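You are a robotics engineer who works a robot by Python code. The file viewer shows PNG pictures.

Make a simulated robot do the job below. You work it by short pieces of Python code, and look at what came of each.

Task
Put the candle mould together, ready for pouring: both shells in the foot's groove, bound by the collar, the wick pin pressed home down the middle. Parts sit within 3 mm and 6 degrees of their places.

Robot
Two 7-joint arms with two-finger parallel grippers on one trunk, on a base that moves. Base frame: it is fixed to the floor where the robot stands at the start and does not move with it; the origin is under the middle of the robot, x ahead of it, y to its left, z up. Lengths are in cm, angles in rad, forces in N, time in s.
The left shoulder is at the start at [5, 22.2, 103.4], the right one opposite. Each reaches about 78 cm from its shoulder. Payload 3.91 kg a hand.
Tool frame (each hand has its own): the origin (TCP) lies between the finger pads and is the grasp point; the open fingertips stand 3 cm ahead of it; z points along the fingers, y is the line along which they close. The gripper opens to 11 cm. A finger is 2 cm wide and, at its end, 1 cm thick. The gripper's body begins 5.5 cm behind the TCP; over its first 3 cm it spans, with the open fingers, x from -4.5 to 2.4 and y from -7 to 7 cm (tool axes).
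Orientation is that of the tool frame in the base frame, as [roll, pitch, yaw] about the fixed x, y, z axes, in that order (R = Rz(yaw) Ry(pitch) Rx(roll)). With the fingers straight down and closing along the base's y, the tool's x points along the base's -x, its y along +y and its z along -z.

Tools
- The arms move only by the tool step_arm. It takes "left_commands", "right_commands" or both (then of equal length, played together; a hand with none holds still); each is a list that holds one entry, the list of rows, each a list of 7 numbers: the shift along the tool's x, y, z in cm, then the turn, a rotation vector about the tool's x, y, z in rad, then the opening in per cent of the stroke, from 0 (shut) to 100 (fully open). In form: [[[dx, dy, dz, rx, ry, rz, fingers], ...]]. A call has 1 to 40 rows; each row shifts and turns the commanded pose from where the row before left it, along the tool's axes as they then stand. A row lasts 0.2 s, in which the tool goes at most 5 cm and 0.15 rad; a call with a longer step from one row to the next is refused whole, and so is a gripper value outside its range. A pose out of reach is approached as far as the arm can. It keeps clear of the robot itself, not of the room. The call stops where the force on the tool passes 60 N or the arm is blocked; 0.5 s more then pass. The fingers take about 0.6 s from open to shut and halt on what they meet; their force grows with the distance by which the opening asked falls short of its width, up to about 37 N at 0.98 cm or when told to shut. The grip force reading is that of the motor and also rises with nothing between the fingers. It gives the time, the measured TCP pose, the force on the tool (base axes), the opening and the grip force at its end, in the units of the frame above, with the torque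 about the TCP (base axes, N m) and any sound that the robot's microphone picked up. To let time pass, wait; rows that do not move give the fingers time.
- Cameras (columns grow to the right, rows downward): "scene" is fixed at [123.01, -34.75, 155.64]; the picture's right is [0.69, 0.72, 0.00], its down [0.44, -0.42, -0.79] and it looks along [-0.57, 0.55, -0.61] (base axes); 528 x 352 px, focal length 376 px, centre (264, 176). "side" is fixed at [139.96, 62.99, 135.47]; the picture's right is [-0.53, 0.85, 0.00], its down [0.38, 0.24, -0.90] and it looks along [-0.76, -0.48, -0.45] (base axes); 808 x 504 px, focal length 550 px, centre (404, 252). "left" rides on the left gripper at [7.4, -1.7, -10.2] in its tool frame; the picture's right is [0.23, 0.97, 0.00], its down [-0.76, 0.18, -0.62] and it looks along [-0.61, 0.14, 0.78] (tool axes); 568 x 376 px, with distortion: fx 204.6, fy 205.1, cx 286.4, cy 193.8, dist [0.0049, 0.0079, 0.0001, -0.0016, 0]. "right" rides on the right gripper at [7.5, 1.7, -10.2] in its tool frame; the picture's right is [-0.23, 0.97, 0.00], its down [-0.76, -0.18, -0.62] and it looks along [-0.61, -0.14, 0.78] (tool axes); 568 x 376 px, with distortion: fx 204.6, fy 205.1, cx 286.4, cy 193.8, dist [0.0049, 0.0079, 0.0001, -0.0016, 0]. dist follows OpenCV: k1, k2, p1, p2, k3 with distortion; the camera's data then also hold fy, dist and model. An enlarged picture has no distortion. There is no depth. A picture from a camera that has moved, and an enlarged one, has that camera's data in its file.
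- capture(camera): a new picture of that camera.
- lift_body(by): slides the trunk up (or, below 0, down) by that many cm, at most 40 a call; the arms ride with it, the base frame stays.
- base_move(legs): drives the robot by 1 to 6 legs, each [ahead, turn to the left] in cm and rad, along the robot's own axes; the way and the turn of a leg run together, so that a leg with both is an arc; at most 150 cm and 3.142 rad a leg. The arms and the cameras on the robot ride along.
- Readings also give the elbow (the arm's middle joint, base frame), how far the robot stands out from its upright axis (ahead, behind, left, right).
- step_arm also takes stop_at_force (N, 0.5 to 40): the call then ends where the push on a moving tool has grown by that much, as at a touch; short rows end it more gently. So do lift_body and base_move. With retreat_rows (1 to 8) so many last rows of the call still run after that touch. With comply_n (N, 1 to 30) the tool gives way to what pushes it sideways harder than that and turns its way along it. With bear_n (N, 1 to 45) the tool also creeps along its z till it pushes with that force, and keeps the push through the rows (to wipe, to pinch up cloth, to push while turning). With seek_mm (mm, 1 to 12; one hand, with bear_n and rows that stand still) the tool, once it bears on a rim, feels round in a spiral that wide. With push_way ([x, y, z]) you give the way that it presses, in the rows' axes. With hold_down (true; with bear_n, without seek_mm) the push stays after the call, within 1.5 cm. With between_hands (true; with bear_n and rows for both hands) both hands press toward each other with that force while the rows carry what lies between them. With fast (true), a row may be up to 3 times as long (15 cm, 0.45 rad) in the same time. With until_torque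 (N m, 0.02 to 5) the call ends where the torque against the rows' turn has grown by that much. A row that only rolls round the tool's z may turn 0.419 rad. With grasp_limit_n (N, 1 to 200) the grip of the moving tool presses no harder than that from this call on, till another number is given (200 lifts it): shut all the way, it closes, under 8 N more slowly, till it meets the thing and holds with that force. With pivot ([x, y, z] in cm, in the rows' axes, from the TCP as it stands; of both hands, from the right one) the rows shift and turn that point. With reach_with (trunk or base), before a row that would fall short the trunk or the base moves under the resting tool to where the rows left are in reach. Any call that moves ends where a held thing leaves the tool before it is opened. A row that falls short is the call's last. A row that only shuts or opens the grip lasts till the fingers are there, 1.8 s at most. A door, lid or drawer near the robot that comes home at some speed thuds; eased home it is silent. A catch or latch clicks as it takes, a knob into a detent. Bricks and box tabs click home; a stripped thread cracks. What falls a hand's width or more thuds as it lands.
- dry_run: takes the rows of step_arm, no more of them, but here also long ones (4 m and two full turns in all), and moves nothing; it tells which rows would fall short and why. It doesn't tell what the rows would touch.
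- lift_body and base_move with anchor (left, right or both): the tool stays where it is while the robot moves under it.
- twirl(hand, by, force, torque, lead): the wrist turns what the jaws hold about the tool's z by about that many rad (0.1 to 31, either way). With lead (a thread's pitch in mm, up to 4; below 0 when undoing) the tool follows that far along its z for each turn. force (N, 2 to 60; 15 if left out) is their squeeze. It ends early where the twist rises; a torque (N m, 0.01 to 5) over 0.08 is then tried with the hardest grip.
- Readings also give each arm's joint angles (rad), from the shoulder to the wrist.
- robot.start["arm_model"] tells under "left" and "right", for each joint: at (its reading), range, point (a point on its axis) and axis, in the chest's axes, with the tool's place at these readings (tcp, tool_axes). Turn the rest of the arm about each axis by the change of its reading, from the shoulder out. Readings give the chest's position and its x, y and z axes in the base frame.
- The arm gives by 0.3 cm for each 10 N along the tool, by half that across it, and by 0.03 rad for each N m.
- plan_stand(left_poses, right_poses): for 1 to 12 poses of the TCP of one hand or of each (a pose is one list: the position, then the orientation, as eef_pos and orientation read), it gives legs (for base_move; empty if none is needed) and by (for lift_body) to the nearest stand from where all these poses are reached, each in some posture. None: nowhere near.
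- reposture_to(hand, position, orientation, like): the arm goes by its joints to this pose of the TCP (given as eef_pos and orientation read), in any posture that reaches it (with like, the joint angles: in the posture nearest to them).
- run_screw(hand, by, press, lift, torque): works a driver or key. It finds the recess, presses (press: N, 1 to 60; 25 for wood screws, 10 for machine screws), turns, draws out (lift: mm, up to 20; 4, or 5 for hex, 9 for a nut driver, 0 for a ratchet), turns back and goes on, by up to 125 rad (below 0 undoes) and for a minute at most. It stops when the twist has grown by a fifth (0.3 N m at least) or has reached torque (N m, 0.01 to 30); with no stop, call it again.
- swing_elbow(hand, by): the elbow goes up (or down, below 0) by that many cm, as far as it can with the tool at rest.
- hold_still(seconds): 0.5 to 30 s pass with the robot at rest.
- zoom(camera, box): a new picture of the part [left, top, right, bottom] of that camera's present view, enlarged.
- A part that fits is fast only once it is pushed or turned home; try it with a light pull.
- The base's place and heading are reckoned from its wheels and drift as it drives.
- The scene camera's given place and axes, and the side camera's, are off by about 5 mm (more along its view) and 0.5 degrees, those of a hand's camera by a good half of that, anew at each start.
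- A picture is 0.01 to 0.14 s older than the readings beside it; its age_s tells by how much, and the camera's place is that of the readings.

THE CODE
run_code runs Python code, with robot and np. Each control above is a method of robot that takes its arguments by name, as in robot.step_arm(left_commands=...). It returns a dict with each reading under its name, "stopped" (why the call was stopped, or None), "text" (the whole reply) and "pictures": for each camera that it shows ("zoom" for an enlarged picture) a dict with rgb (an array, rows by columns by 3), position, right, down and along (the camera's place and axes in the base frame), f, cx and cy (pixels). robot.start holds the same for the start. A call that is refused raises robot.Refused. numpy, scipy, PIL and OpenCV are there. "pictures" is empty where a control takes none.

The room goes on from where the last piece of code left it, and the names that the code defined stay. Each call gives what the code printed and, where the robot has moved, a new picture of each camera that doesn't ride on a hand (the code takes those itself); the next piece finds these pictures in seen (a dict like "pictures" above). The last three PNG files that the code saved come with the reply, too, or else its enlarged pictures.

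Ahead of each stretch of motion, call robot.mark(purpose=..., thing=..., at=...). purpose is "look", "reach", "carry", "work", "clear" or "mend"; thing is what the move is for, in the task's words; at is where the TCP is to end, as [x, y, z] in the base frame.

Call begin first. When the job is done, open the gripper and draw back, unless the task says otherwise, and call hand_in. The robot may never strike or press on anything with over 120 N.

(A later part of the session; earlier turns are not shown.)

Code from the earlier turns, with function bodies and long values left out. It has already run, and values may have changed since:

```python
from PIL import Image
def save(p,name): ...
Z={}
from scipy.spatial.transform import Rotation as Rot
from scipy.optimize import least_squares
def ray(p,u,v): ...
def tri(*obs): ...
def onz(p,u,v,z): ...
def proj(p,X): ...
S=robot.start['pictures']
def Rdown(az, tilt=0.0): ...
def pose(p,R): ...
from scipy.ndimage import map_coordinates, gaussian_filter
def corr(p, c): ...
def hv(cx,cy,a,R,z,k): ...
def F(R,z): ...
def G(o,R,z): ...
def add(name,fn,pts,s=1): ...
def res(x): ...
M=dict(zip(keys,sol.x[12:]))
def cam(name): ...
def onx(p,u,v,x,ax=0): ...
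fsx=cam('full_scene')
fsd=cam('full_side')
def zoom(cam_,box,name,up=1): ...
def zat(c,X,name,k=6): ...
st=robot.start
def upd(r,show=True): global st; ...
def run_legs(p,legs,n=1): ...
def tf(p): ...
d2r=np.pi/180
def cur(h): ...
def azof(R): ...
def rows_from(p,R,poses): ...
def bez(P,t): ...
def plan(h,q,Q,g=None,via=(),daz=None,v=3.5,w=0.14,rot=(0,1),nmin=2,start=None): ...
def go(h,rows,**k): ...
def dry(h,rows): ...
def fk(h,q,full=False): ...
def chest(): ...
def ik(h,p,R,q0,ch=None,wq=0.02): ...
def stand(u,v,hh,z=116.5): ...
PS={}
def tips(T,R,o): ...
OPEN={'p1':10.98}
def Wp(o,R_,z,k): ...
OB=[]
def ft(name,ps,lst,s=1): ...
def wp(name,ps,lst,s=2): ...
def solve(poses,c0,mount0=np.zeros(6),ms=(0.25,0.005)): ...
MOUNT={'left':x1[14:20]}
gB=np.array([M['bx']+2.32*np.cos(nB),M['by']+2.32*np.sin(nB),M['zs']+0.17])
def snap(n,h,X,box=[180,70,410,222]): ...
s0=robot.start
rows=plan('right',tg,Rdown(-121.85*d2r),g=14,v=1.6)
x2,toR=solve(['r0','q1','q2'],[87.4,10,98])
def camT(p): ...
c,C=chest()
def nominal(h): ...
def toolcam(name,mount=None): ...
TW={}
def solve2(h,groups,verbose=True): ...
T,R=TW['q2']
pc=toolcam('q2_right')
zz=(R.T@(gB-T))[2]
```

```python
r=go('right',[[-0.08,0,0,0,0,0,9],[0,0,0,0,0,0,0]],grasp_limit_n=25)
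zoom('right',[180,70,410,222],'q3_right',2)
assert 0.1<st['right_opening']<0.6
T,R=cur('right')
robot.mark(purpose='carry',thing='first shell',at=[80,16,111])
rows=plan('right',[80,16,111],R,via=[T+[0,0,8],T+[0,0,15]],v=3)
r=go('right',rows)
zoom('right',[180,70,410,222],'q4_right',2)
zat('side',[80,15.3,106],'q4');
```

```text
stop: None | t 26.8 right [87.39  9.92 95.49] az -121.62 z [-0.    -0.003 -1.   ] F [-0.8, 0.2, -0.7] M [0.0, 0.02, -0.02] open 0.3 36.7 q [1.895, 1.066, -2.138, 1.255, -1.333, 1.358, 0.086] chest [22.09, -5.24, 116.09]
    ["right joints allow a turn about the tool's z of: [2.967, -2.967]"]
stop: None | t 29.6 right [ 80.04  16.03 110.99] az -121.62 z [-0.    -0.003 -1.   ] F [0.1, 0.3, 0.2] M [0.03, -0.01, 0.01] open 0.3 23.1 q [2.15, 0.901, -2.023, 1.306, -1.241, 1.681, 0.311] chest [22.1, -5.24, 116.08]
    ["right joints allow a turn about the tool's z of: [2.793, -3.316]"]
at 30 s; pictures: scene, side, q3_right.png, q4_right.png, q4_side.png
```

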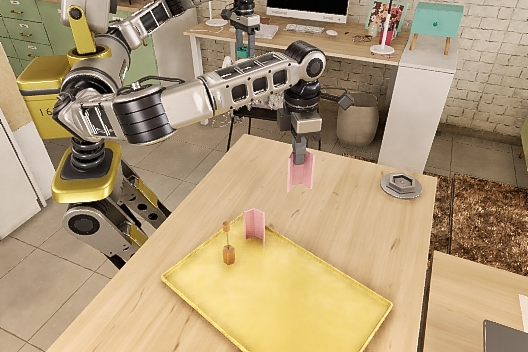

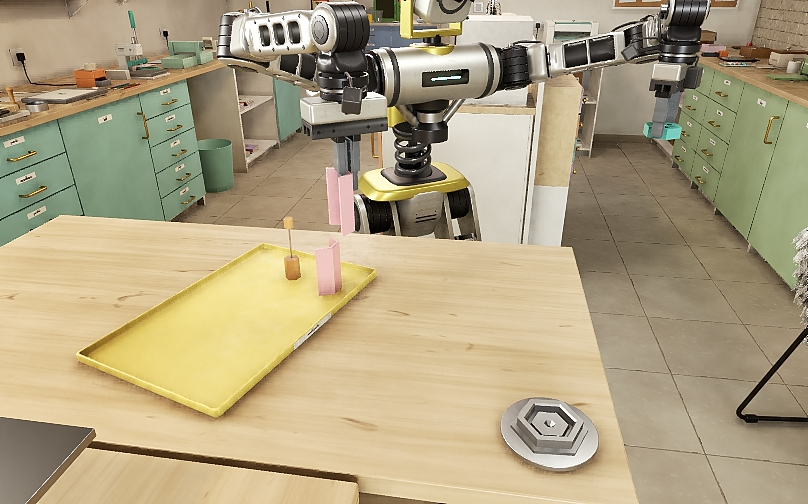

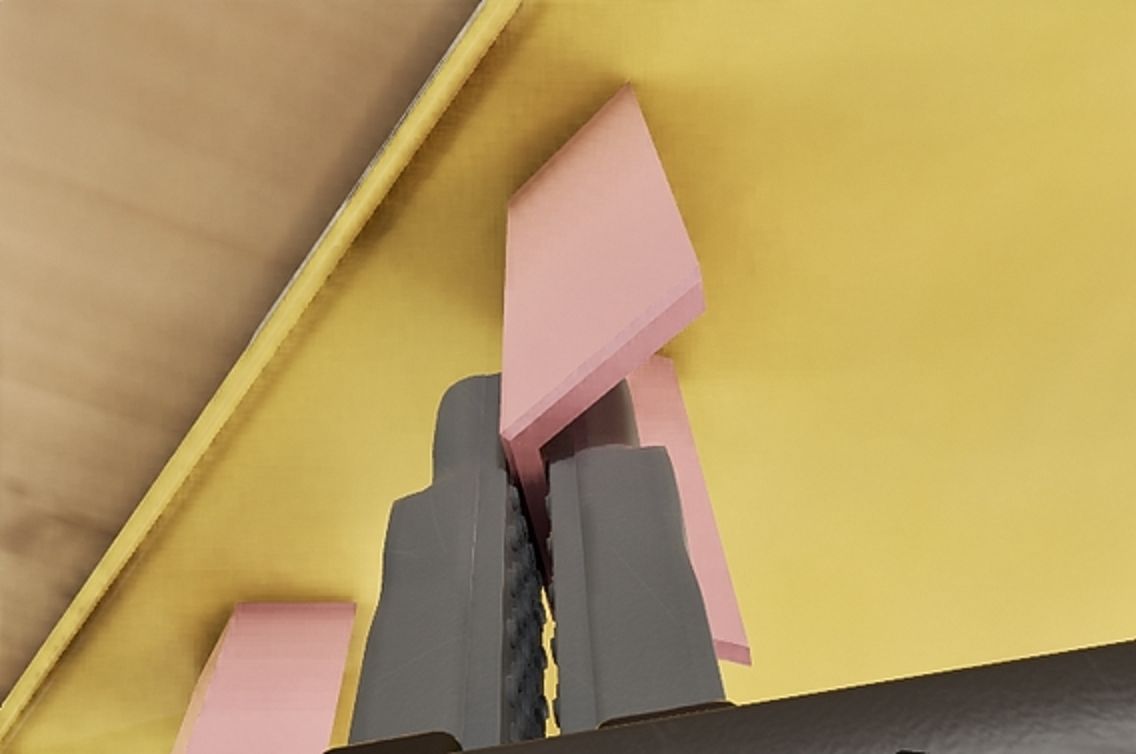

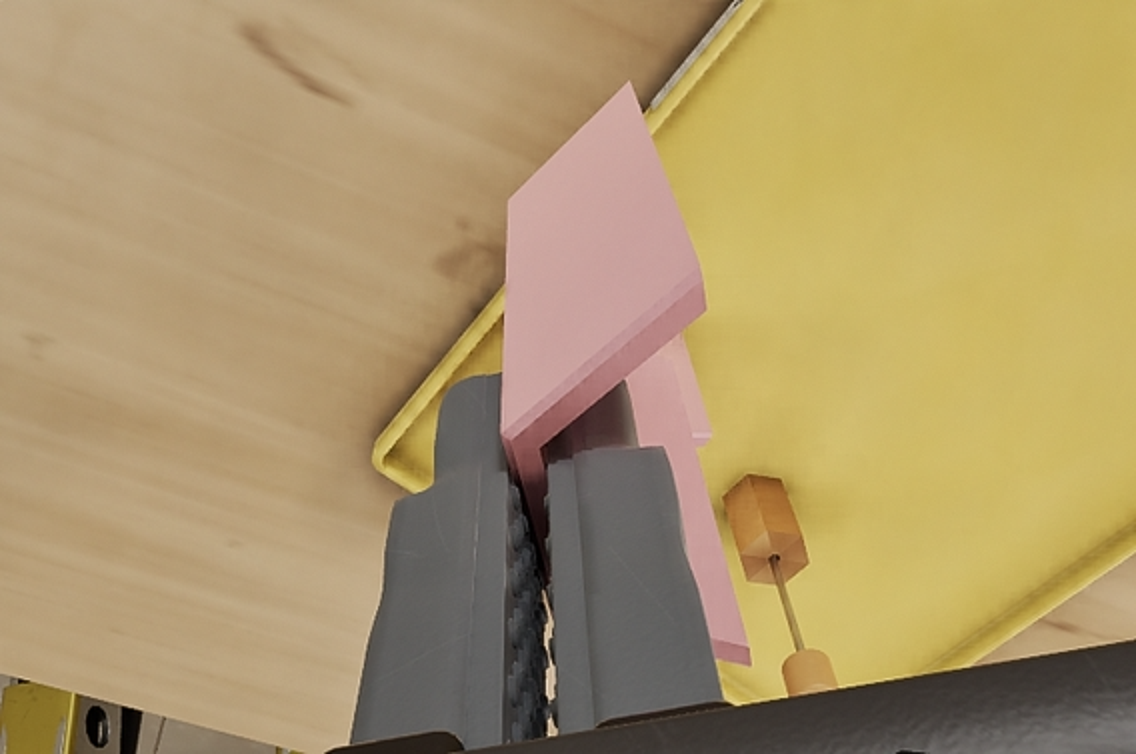

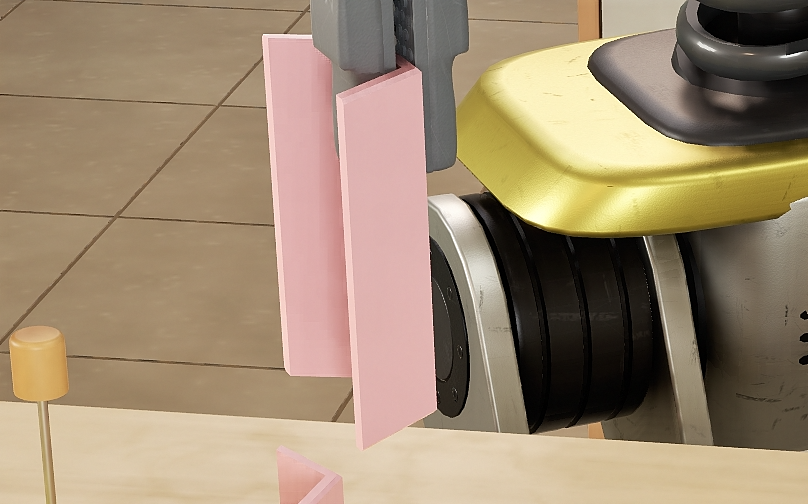

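```python
X,e=tri((fsx,303,70),(fsd,800,245));print('chair fur',X,e,tf(np.array([X[0],X[1],0])))
legs=[[0,0.995],[40.3,0],[75.9,-2.325]]
P=run_legs(st['robot x, y, heading'],legs,6)
print(np.array([tf(p) for p in P[5:]]))
assert tf(np.array([X[0],X[1],0]))[1]>68
robot.mark(purpose='carry',thing='first shell',at=[88.8,54,96.3])
r=upd(robot.base_move(legs=legs))
print(tf(np.array(st['robot x, y, heading'])))
```

```text
chair fur [28.266 75.532 94.868] [1.51, 1.51] [ 8.149 37.004 -0.404]
[[-28.966 -34.714   1.579]
 [-29.025 -27.998   1.579]
 [-29.083 -21.282   1.579]
 [-29.142 -14.565   1.579]
 [-29.2    -7.849   1.579]
 [-29.259  -1.132   1.579]
 [-29.317   5.584   1.579]
 [-27.004  17.94    1.192]
 [-20.194  28.507   0.804]
 [ -9.895  35.716   0.417]
 [  2.364  38.499   0.029]
 [ 14.766  36.444  -0.358]
 [ 25.471  29.854  -0.746]]
Traceback (most recent call last):
  File "code31", line 6, in <module>
    assert tf(np.array([X[0],X[1],0]))[1]>68
           ^^^^^^^^^^^^^^^^^^^^^^^^^^^^^^^^^
AssertionError
at 30 s; pictures: none, as the robot has not moved
```

```python
X,e=tri((fsx,224,62),(fsd,800,240));print('chair fur far end',X,e,tf(np.array([X[0],X[1],0])))
for uv in [(305,62),(311,75)]:
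    Y=onz(fsx,*uv,X[2]);print(Y,tf(np.array([Y[0],Y[1],0])))
pl=robot.capture(camera='left')['pictures']['left'];Image.fromarray(pl['rgb']).resize((1136,752),Image.BICUBIC).save('l.png')
print(proj(pl,[[28.3,75.5,94.9],[7.3,113.8,0]])*2, proj(S['left'],[28.3,75.5,94.9])*2)
```

```text
chair fur far end [-31.649  81.99   76.694] [4.48, 4.48] [-44.418  66.468  -0.404]
[-10.525 121.741  76.694] [-9.382 94.733 -0.404]
[  3.648 110.53   76.694] [-0.75  78.857 -0.404]
[[508.314 473.882]
 [602.216 333.06 ]] [[1097.301  264.306]]
at 30 s; pictures: l.png
```

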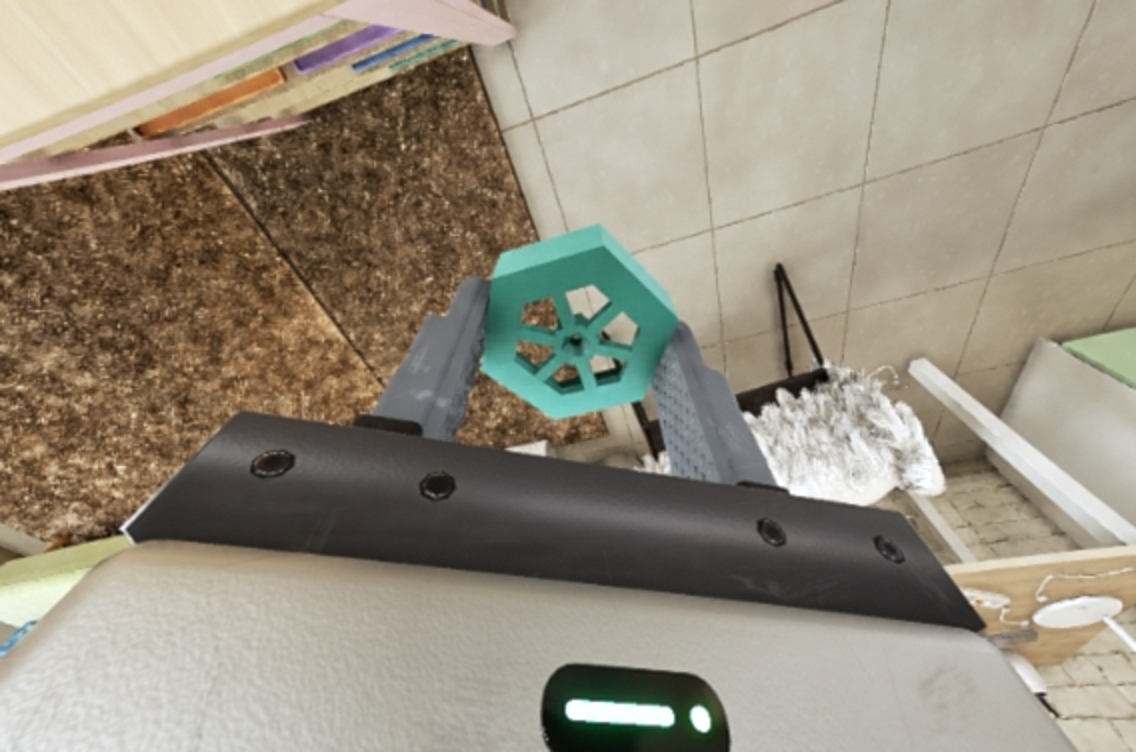

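```python
for uv in [(516,30),(495,44),(308,120)]:
    Y=onz(pl,uv[0]/2,uv[1]/2,0);t_=tf(np.array([Y[0],Y[1],0]));print(t_[:2]);assert t_[1]<2.5
robot.mark(purpose='carry',thing='first shell',at=[88.8,54,96.3])
r=upd(robot.base_move(legs=legs))
print(tf(np.array(st['robot x, y, heading'])))
T,R=cur('right')
snap('s0','right',T+[0,-0.7,-4.5])
```

```text
[ 2.849 -0.973]
[ 8.322 -0.157]
[58.748 -0.145]
stopped: None | t 40.2
left [101.77, 88.44, 111.89] [-3.141, 0.001, -3.002] F [-0.3, 0.6, -0.5] M [0.03, -0.02, -0.01] open 5.82 25.1 q [1.901, 0.887, -1.56, 1.534, -1.368, 1.841, -2.004] elb [85.33, 110.67, 122.89]
right [83.52, 25.97, 111.0] [-3.141, 0.0, -0.289] F [0.0, -0.6, -1.1] M [-0.02, 0.04, 0.02] open 0.3 22.7 q [2.168, 0.899, -2.056, 1.309, -1.225, 1.667, 0.305] elb [54.99, 27.4, 126.64]
base [47.83, 76.68, -0.322] chest [48.14, 76.45, 116.16] out [59.7, 29.3, 50.2, 51.2]
[26.593 30.378 -0.726]
at 40 s; pictures: scene, side, s0_side.png, s0_scene.png, s0_right.png
```

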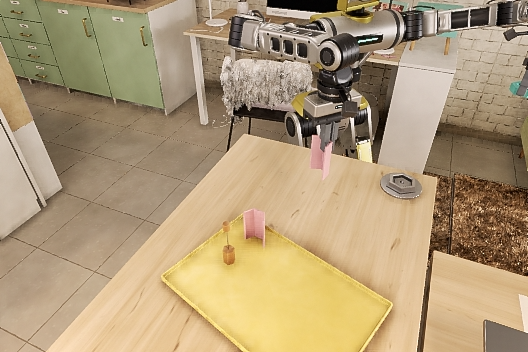

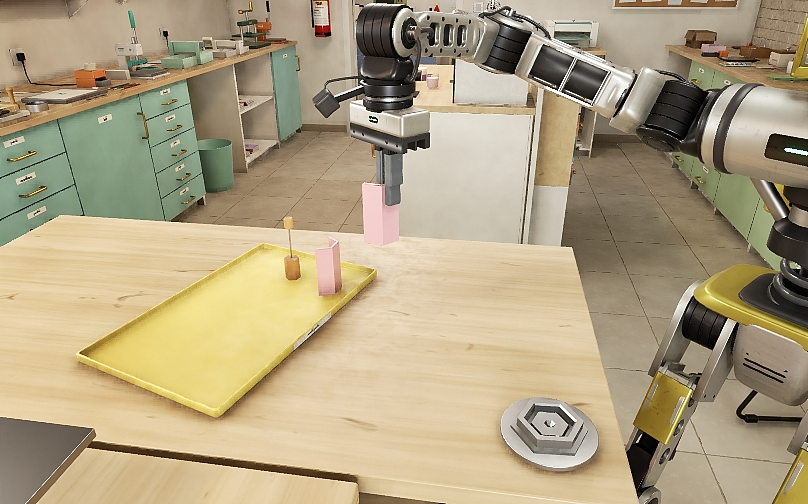

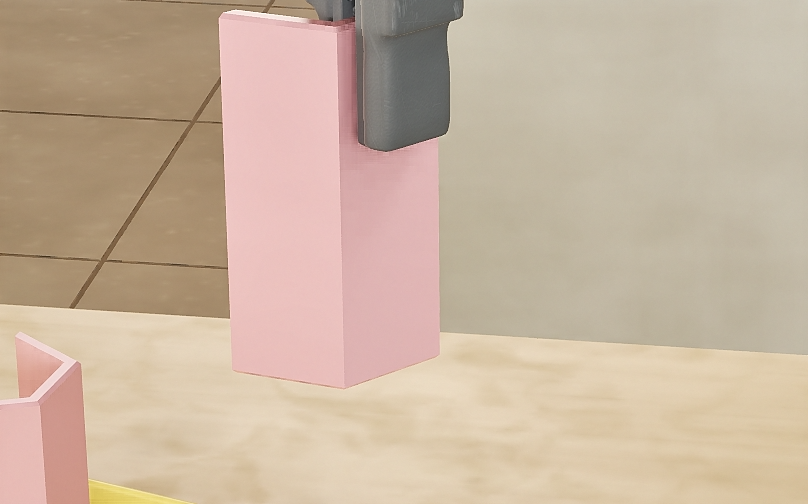

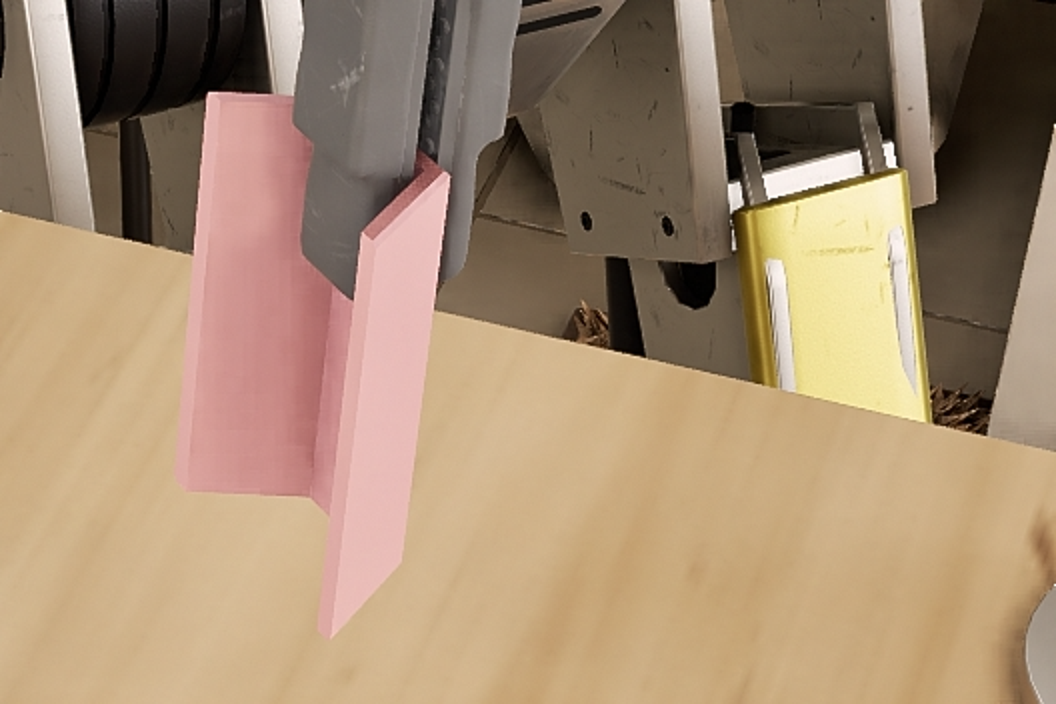

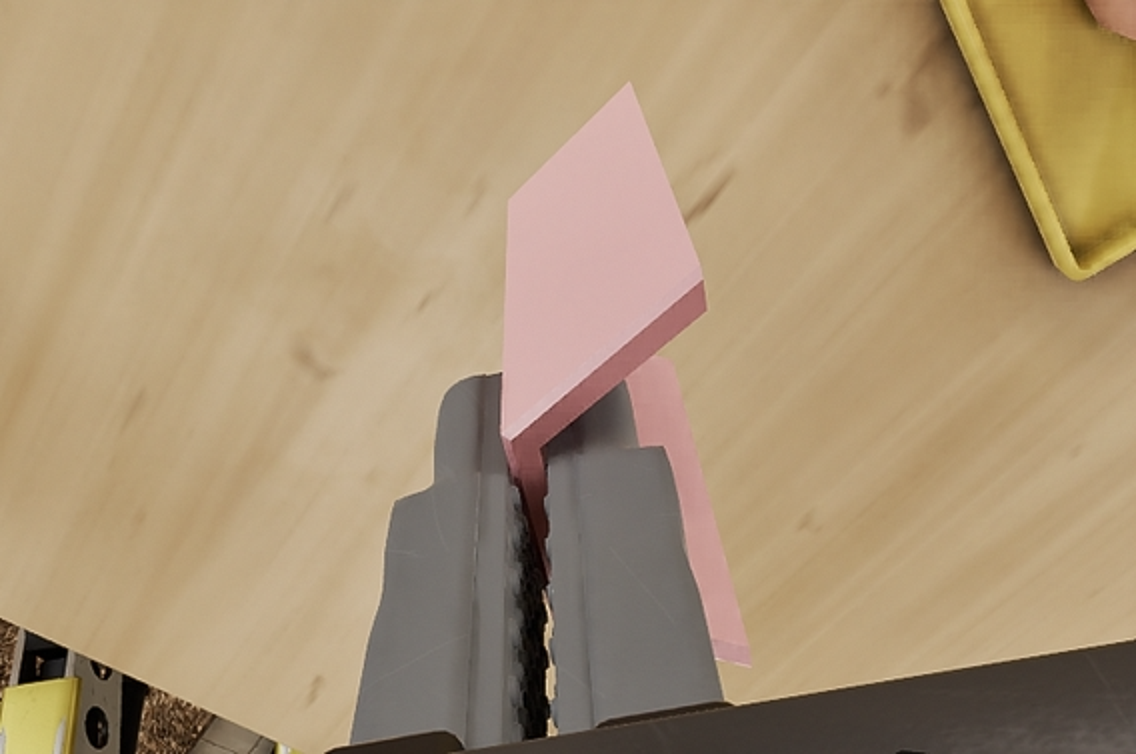

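```python
HS=M['zs']-M['z0']
def sv(k,top,R_=None): return hv(0,0,0,M['Rs'] if R_ is None else R_,HS*top,k)
def Rz(a): return Rot.from_euler('z',a).as_matrix()
def fitpose(ob,p0,a0,tilt_sd=0.05):
    cams={n:cam(n) for n in set(o[0] for o in ob)}
    def f(x):
        R=Rot.from_rotvec(x[3:]).as_matrix()@Rz(a0)
        return np.concatenate([proj(cams[n],x[:3]+R@X)[0]-np.array([u,v])/(2 if n.endswith('scene') else 1) for n,X,u,v in ob]+[x[3:5]/tilt_sd])
    s=least_squares(f,[*p0,0,0,0],x_scale='jac');R=Rot.from_rotvec(s.x[3:]).as_matrix()@Rz(a0)
    print('pose',s.x[:3],'yaw %.2f'%(np.arctan2(R[1,0],R[0,0])/d2r),'axis',R[:,2],'res',np.round(s.fun[:-2],1))
    return s.x[:3],R
n='s0_side';m='s0_scene'
T,R=cur('right')
ps,Rs_=fitpose([(n,sv(0,1),219,15),(n,sv(1,1),337,30),(n,sv(0,0),232,370),(n,sv(1,0),345,387),(n,sv(2,0),440,354),
 (m,sv(0,1),372,246),(m,sv(1,1),450,177),(m,sv(0,0),331,638),(m,sv(1,0),402,561),(m,sv(3,1),206,97),(m,sv(3,0),176,480)],T-[0,0,9],azof(R)-np.pi)
# shell in tool: origin, axes
SH_T=np.array([-0.03,2.275,9.14]);SH_R=np.diag([1.,-1,-1])
Rw=Rs_@SH_R.T;Tw=ps-Rw@SH_T
print('tool in W',Tw,Tw-T,Rot.from_matrix(Rw@R.T).as_rotvec()/d2r)
def rel_target(h,p_now,R_now,p_goal,R_goal,yawoff,level=True):
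    """robot-frame tool pose that takes a held thing from (p_now,R_now) to (p_goal,R_goal), both in W; obj offset given in OFFS"""
    T,R=cur(h);W=Rz(-yawoff)
    D=W@R_goal@R_now.T@W.T
    o=T+R@OFFS; o2=o+W@(np.array(p_goal)-p_now); R2=D@R
    return o2-R2@OFFS,R2
OFFS=SH_T;yawoff=Rot.from_matrix(Rw@R.T).as_rotvec()[2]
Fc=np.array([M['fx'],M['fy'],0]);RF=Rz(M['fa'])
goal=Fc+RF@[0,-0.04,M['z1']+1.2]
q,Q=rel_target('right',ps,Rs_,goal,RF,yawoff);print(q,azof(Q)/d2r,Q[:,2])
rows=plan('right',q,Q,via=[q+[0,0,9]]);dry('right',rows)
```

```text
pose [ 80.632  21.132 102.252] yaw -17.98 axis [-0.008 -0.004  1.   ] res [ 0.3  1.5 -0.8  0.3  1.   0.2 -0.7  0.4 -1.7  0.8  0.7 -0.  -1.7 -2.   0.6 -0.2 -0.1 -0.1 -0.5 -1.8 -0.  -1.9]
tool in W [ 81.287  23.251 111.406] [-2.233 -2.719  0.406] [ 0.199 -0.464 -1.423]
[90.265 56.008 98.599] 178.64873883465987 [-0.007 -0.006 -1.   ]
19 every row is in reach
at 40 s; pictures: scene, side
```

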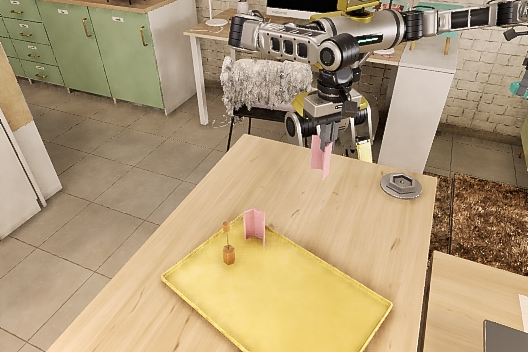

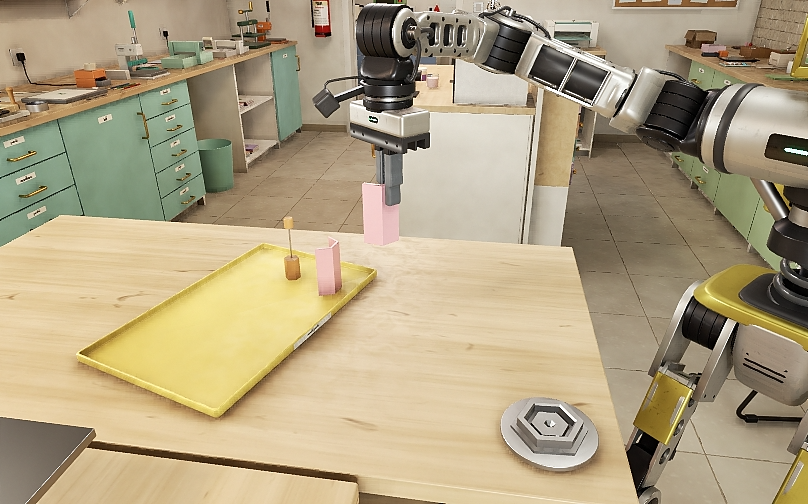

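```python
robot.mark(purpose='carry',thing='first shell',at=[float(q[0]),float(q[1]),96.2])
r=go('right',rows)
def snapF(n,h):
    PS[n]=cur(h);OPEN[n]=st[h+'_opening']
    zat('side',Fc+[0,0,90],n);zat('side',Fc+[0,0,97],n+'t');zat('scene',Fc+[0,0,93.5],n)
    Image.fromarray(np.vstack([Z[n+'t_side']['rgb'],Z[n+'_side']['rgb']])).save(n+'_sides.png')
    zoom(h,[180,70,410,222],n+'_'+h,2)
snapF('s1','right')
```

```text
stop: None | t 44.3 right [90.32 55.89 98.44] az 178.40 z [-0.006 -0.008 -1.   ] F [1.0, -0.1, -0.1] M [0.01, 0.0, -0.01] open 0.3 22.7 q [1.908, 0.323, -1.99, 1.546, -1.232, 1.297, 0.812] chest [48.22, 76.53, 116.25]
    ["right joints allow a turn about the tool's z of: [2.443, -3.84]"]
at 44 s; pictures: scene, side, s1_scene.png, s1_sides.png, s1_right.png
```

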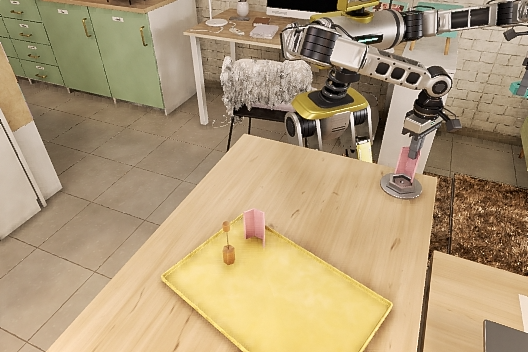

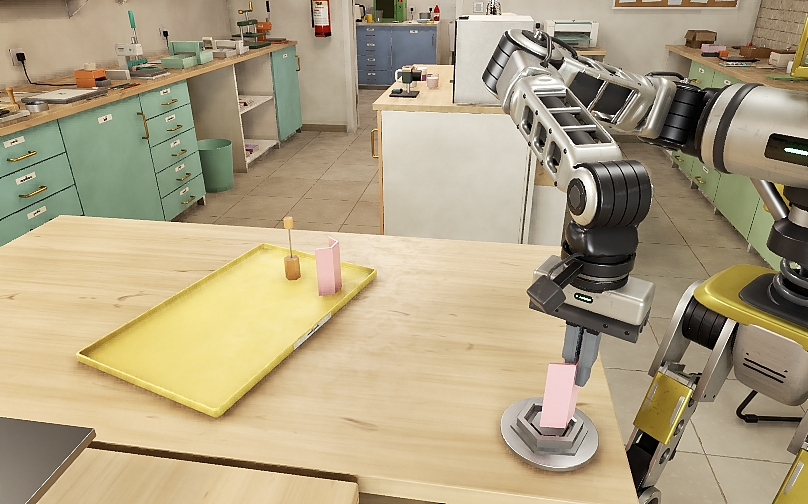

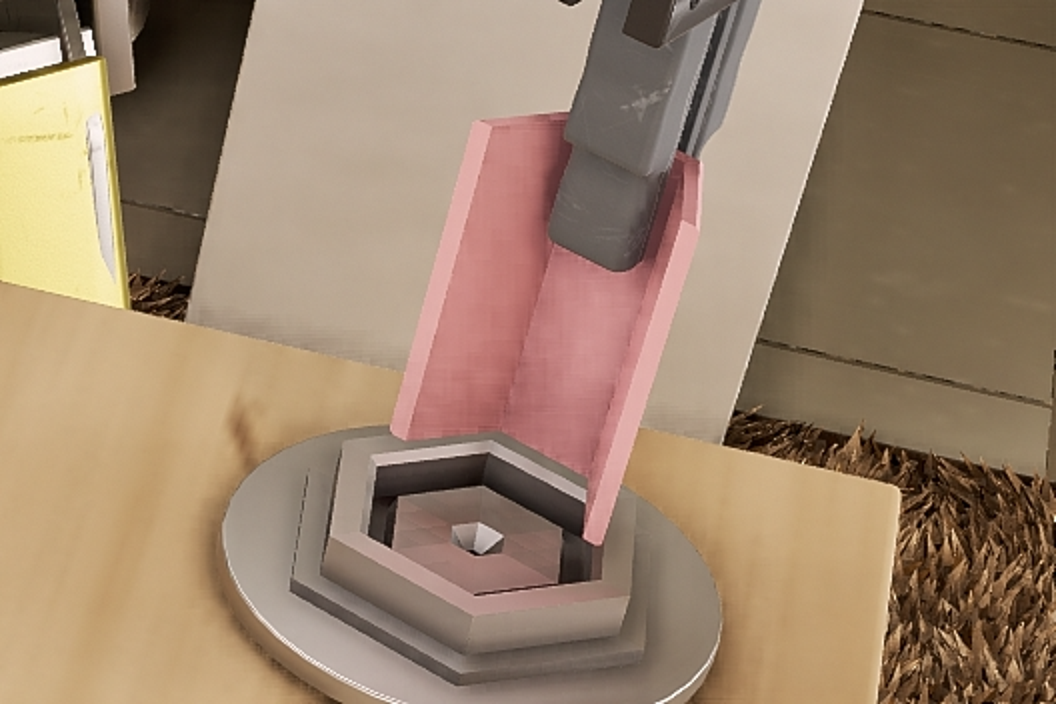

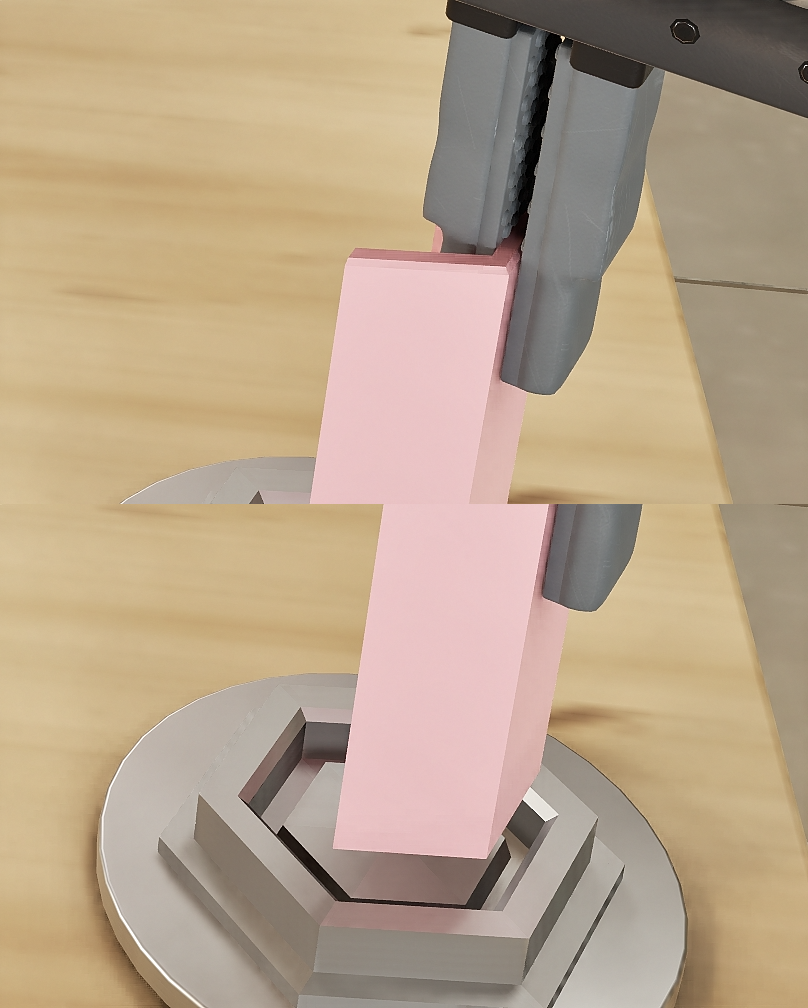

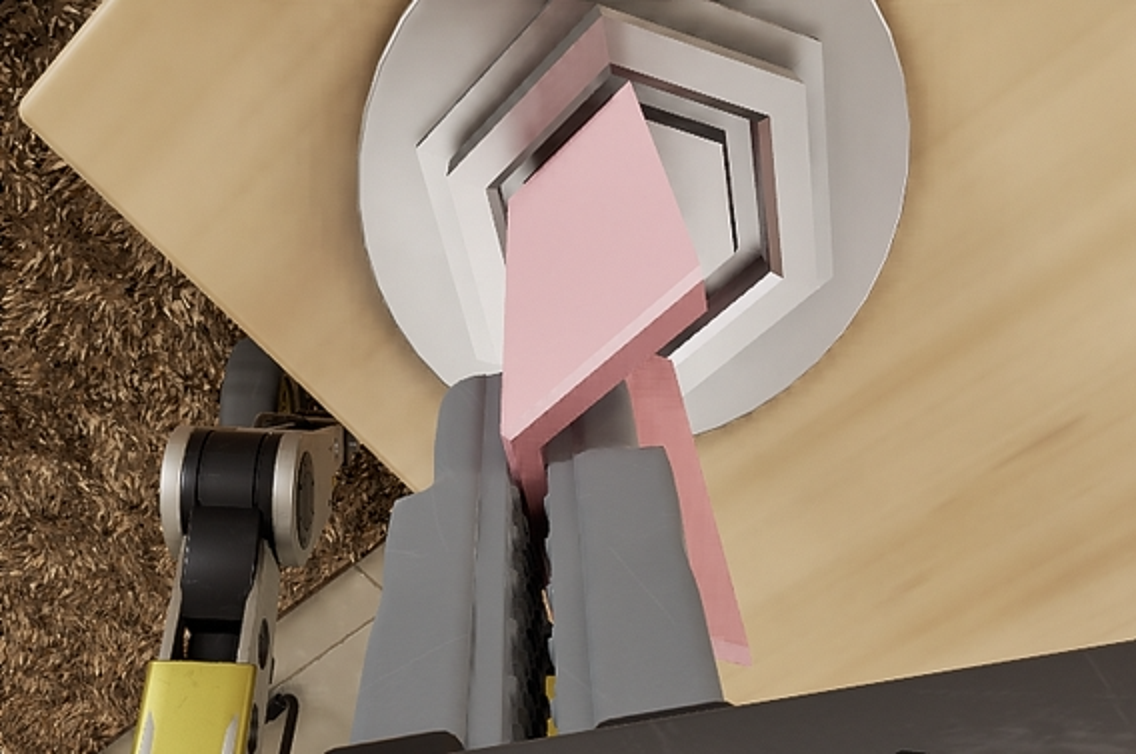

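```python
def edgepts(name,A,B,n=25,sr=3.0,c=None):
    c=cam(name) if c is None else c
    img=gaussian_filter(Z[name]['rgb'].astype(float),(0.6,0.6,0));H,W=img.shape[:2]
    a,b=proj(c,[A,B]);d=(b-a)/np.linalg.norm(b-a);nn=np.array([-d[1],d[0]]);out=[]
    s=np.arange(-sr-1,sr+1.01,0.25)
    for t in np.linspace(0,1,n):
        p=a+(b-a)*t
        if not(sr+3<p[0]<W-sr-3 and sr+3<p[1]<H-sr-3): continue
        pr=0
        for l in (-2,-1,0,1,2):
            P=p+l*d+s[:,None]*nn-0.5
            pr=pr+np.stack([map_coordinates(img[...,k],[P[:,1],P[:,0]],order=1) for k in range(3)],1)/5
        g=np.linalg.norm(pr[4:]-pr[:-4],axis=1);ss=s[2:-2];i=int(np.argmax(g))
        if g[i]<4 or i<2 or i>len(g)-3: continue
        w=np.clip(g-0.6*g[i],0,None)*(np.abs(ss-ss[i])<1.6)
        out.append(p+nn*(w@ss)/w.sum())
    return np.array(out)
def fitedges(edges,pts,p,R,sr=3.0,wpt=0.5):
    for it in range(2):
        E=[(n,A,B,edgepts(n,p+R@A,p+R@B,sr=sr)) for n,A,B in edges];E=[e for e in E if len(e[3])>2]
        cams={n:cam(n) for n in set([e[0] for e in E]+[o[0] for o in pts])}
        def parts(x):
            R2=Rot.from_rotvec(x[3:]).as_matrix()@R;p2=p+x[:3];r=[]
            for n,A,B,P in E:
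                a,b=proj(cams[n],[p2+R2@A,p2+R2@B]);d=(b-a)/np.linalg.norm(b-a);r.append((P-a)@[-d[1],d[0]])
            return r+[wpt*(proj(cams[n],p2+R2@X)[0]-np.array([u,v])/(2 if n.endswith('scene') else 1)) for n,X,u,v in pts]+[x*[.3,.3,.3,10,10,10]]
        s=least_squares(lambda x:np.concatenate(parts(x)),np.zeros(6),loss='soft_l1',f_scale=0.5,x_scale='jac')
        rr=parts(s.x);p=p+s.x[:3];R=Rot.from_rotvec(s.x[3:]).as_matrix()@R
    print('edge res',[(len(r),round(float(np.median(r)),2)) for r in rr[:len(E)]])
    print('in foot frame',RF.T@(p-Fc),'yaw %.2f'%(np.arctan2((RF.T@R)[1,0],(RF.T@R)[0,0])/d2r),'axis',(RF.T@R)[:,2])
    return p,R
Ri=M['Rs']-0.4/np.cos(np.pi/6)
def ve(n,k,z0=0.6,z1=8.4,R_=None): return (n,sv(k,z0/HS,R_),sv(k,z1/HS,R_))
pts=[('s1t_side',sv(0,1),345,264),('s1t_side',sv(1,1),507,274),('s1_side',sv(0,0),334,345),('s1_side',sv(1,0),487,354),
 ('s1_scene',sv(3,1),474,123),('s1_scene',sv(3,0),391,428),('s1_scene',sv(0,1),698,231),('s1_scene',sv(1,1),701,163),('s1_scene',sv(0,0),602,545)]
ps,Rs_=fitpose(pts,goal,M['fa'])
ed=[ve('s1t_side',0),ve('s1t_side',1),ve('s1_side',0),ve('s1_side',1),ve('s1_side',2,0.6,4),ve('s1_scene',0),ve('s1_scene',3),ve('s1_scene',3,R_=Ri),ve('s1_scene',0,R_=Ri)]
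ps,Rs_=fitedges(ed,pts,ps,Rs_)
# the foot itself, same method
def he(n,k,R_,z,a=0.12): 
    A,B=hv(0,0,0,R_,z,k),hv(0,0,0,R_,z,k+1);return (n,A+(B-A)*a,B+(A-B)*a)
fe=[he('foot_side',k,M['R1'],0) for k in (5,0,1)]+[he('foot_side',k,M['R2'],0) for k in range(6)]+[he('foot_scene',k,M['R1'],0) for k in (4,5,1)]+[he('foot_scene',k,M['R2'],0) for k in (3,4,5)]
pf,Rf=fitedges(fe,[],Fc+[0,0,M['z1']],RF,sr=2)
```

```text
pose [88.766 50.662 89.77 ] yaw -3.13 axis [0.005 0.004 1.   ] res [-0.   0.2  0.2 -0.8  0.6 -0.2 -0.6  0.6 -0.1 -0.5 -0.2  0.6  0.2  0.6  0.6  0.4 -0.6 -0.6]
edge res [(16, -0.97), (16, 0.9), (24, -1.19), (24, 0.71), (25, 0.04), (25, 0.76), (25, -0.89), (25, -0.62), (25, 0.39)]
in foot frame [ 0.125 -0.189 89.778] yaw -0.69 axis [0.005 0.007 1.   ]
edge res [(25, -0.12), (25, -0.22), (25, -0.11), (25, 0.23), (25, 0.41), (25, 0.12), (25, -0.04), (25, 0.26), (25, 0.2), (25, -0.02), (25, -0.07), (22, -0.0), (24, -0.05), (25, 0.13), (25, 0.15)]
in foot frame [-0.006 -0.    88.671] yaw 0.00 axis [0.001 0.001 1.   ]
at 44 s; pictures: none, as the robot has not moved
```

```python
Rs_=Rz(0.15*d2r)@Rs_
goal=Fc+RF@[0,-0.05,M['z1']+0.25]
q,Q=rel_target('right',ps,Rs_,goal,RF,yawoff);print(q,azof(Q)/d2r,Q[:,2])
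T,R=cur('right')
Rm=R@Rot.from_rotvec(Rot.from_matrix(R.T@Q).as_rotvec()*0.6).as_matrix()
poses=[(T+(q-T)*[.7,.7,.45],Rm,0),(q,Q,0)]+[(q-[0,0,d],Q,0) for d in (0.35,0.7,1.0,1.25,1.42,1.55,1.65)]
robot.mark(purpose='carry',thing='first shell',at=[float(q[0]),float(q[1]),float(q[2]-1.47)])
r=go('right',rows_from(T,R,poses),stop_at_force=4)
snapF('s2','right')
```

```text
[90.129 55.965 97.596] 178.9331983079365 [-0.001 -0.001 -1.   ]
stop: stopped in row 6 (right hand): the force on the tool changed by as much as was asked; the commanded pose now lies on the row's line, as far along as the tool got | t 46.0 right [90.23 56.   97.14] az 178.85 z [ 0.001 -0.002 -1.   ] F [-0.8, 0.7, 0.0] M [0.03, 0.02, 0.03] open 0.3 23.2 q [1.885, 0.33, -1.998, 1.564, -1.257, 1.265, 0.817] chest [48.22, 76.53, 116.25]
    ["right joints allow a turn about the tool's z of: [2.443, -3.84]", "stopped in row 6 (right hand): the force on the tool changed by as much as was asked; the commanded pose now lies on the row's line, as far along as the tool got"]
at 46 s; pictures: scene, side, s2_scene.png, s2_sides.png, s2_right.png
```

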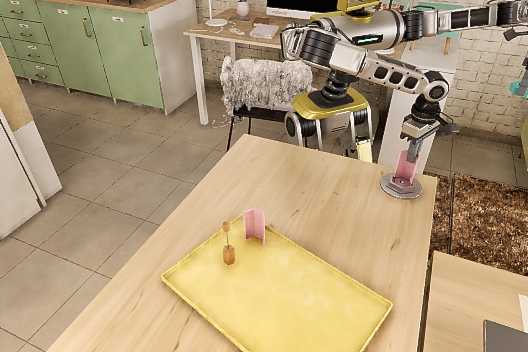

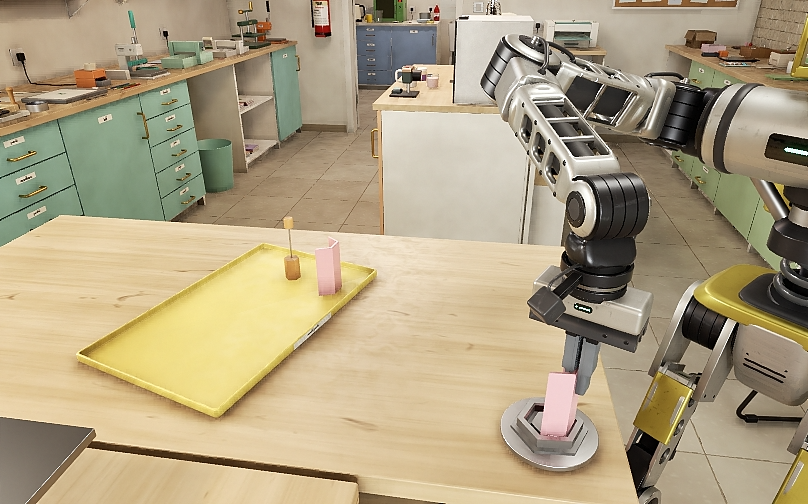

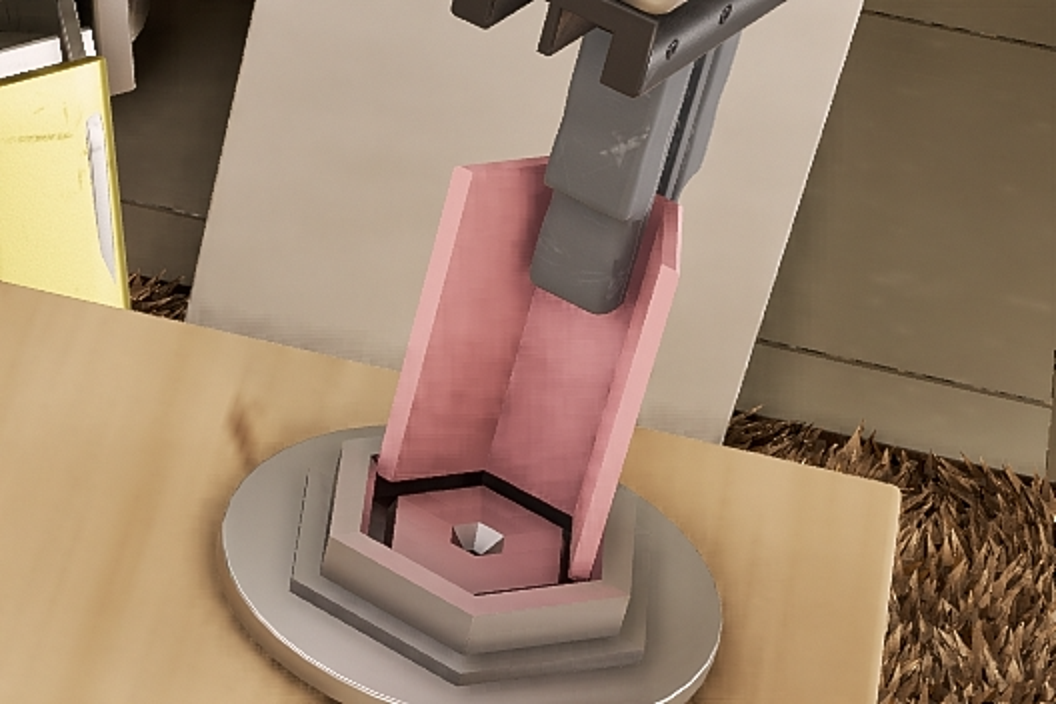

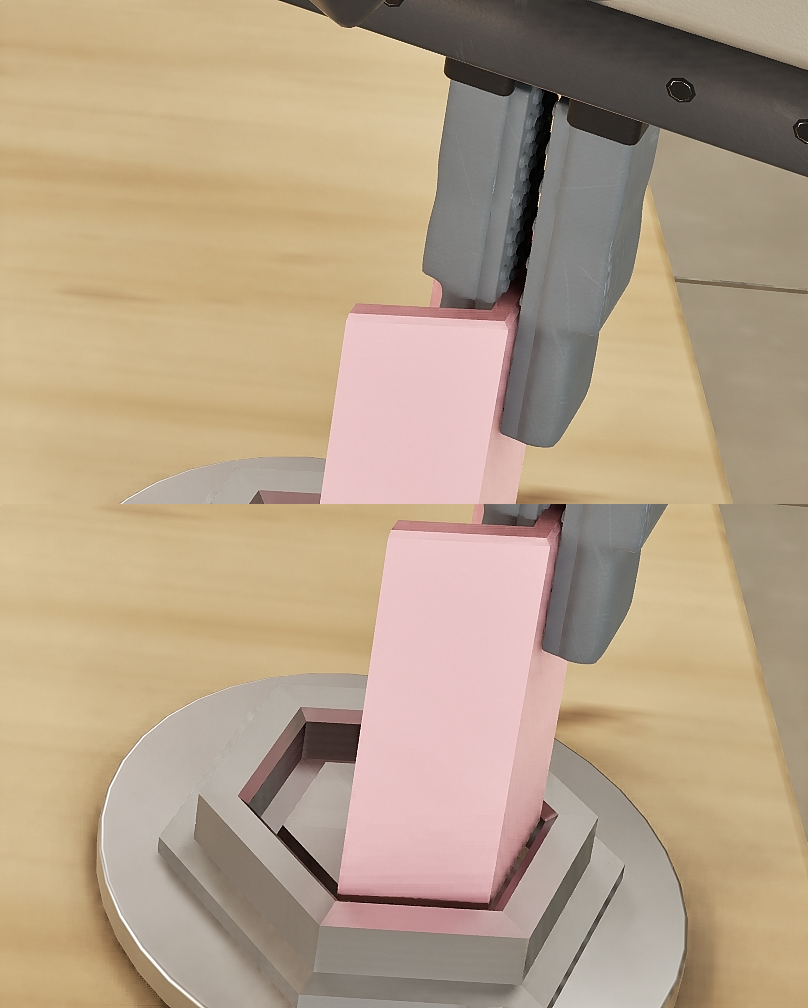

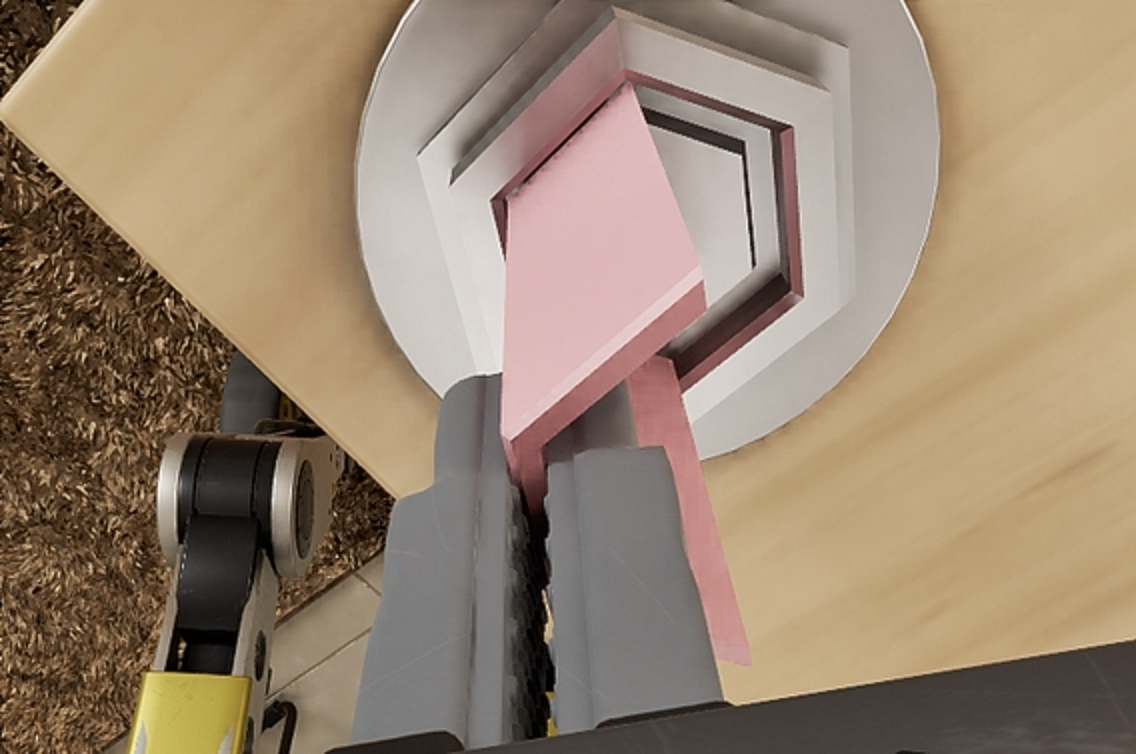

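```python
pts=[('s2t_side',sv(0,1),346,319),('s2t_side',sv(1,1),505,328),('s2_side',sv(0,0),339,390),('s2_side',sv(1,0),489,399),
 ('s2_scene',sv(3,1),454,169),('s2_scene',sv(3,0),377,470),('s2_scene',sv(0,1),678,275),('s2_scene',sv(1,1),682,208)]
ps,Rs_=fitpose(pts,goal,M['fa'])
ed=[ve('s2_side',0),ve('s2_side',1),ve('s2_side',2,1,4),ve('s2_scene',0),ve('s2_scene',3),ve('s2_scene',3,R_=Ri),ve('s2_scene',0,R_=Ri)]
ps,Rs_=fitedges(ed,pts,ps,Rs_)
zoom('right',[260,70,360,136],'s2b_right',2);
```

```text
pose [88.53  50.77  88.461] yaw -2.56 axis [0.011 0.    1.   ] res [-0.5  0.4  0.7 -1.3 -0.6  1.8 -0.6  0.8  0.6 -1.9 -2.2 -2.   0.   0.5 -0.4 -0.8]
edge res [(25, -1.22), (25, 0.56), (25, 0.13), (25, 0.84), (25, -0.76), (25, -0.48), (24, 0.38)]
in foot frame [-0.016 -0.052 88.454] yaw -0.13 axis [-0.     0.001  1.   ]
at 46 s; pictures: s2b_right.png
```

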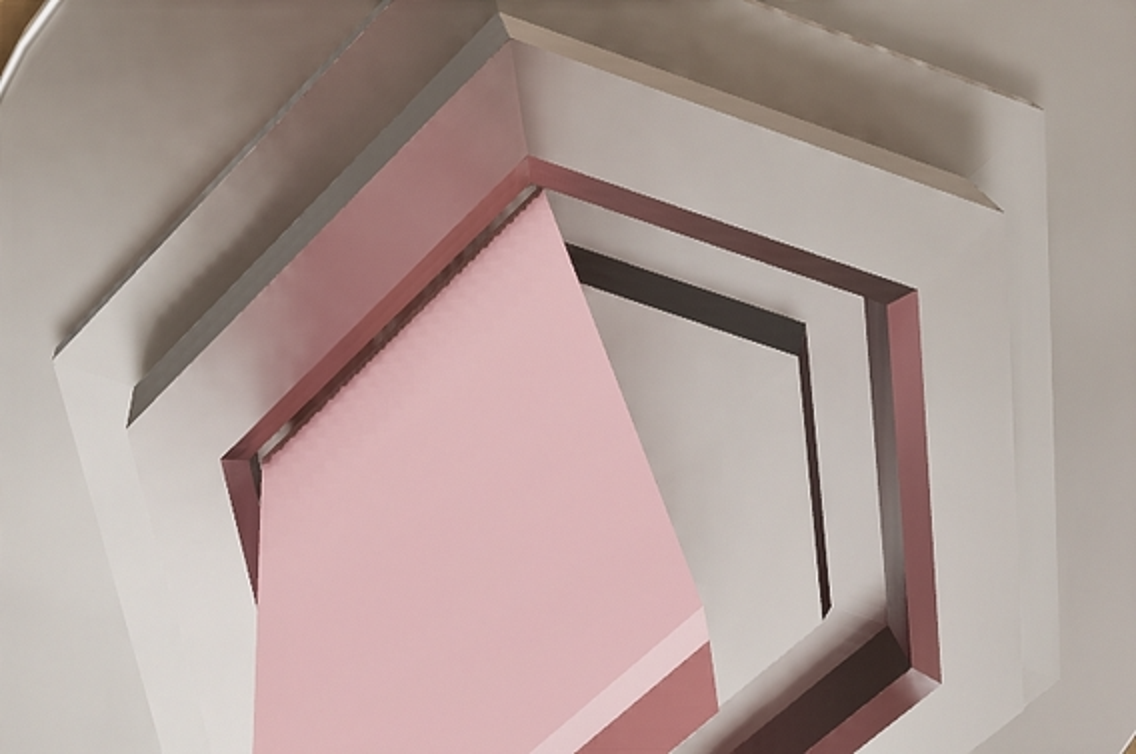

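```python
T,R=cur('right')
robot.mark(purpose='work',thing='first shell',at=[float(T[0]),float(T[1]),96.1])
r=go('right',[[0,0,0,0,0,0,0]]*4,bear_n=8)
snapF('s3','right')
```

```text
stop: None | t 47.0 right [90.23 56.18 96.28] az 178.85 z [ 0.001 -0.002 -1.   ] F [-1.1, -1.3, 8.2] M [-0.06, 0.16, 0.0] open 0.3 22.6 q [1.868, 0.325, -2.007, 1.56, -1.271, 1.251, 0.822] chest [48.01, 76.49, 116.2]
    ['left_mean force: [-0.04, 0.05, -0.37]', 'right_mean force: [-0.25, -0.14, 1.4]', "right joints allow a turn about the tool's z of: [2.443, -3.84]"]
at 47 s; pictures: scene, side, s3_scene.png, s3_sides.png, s3_right.png
```

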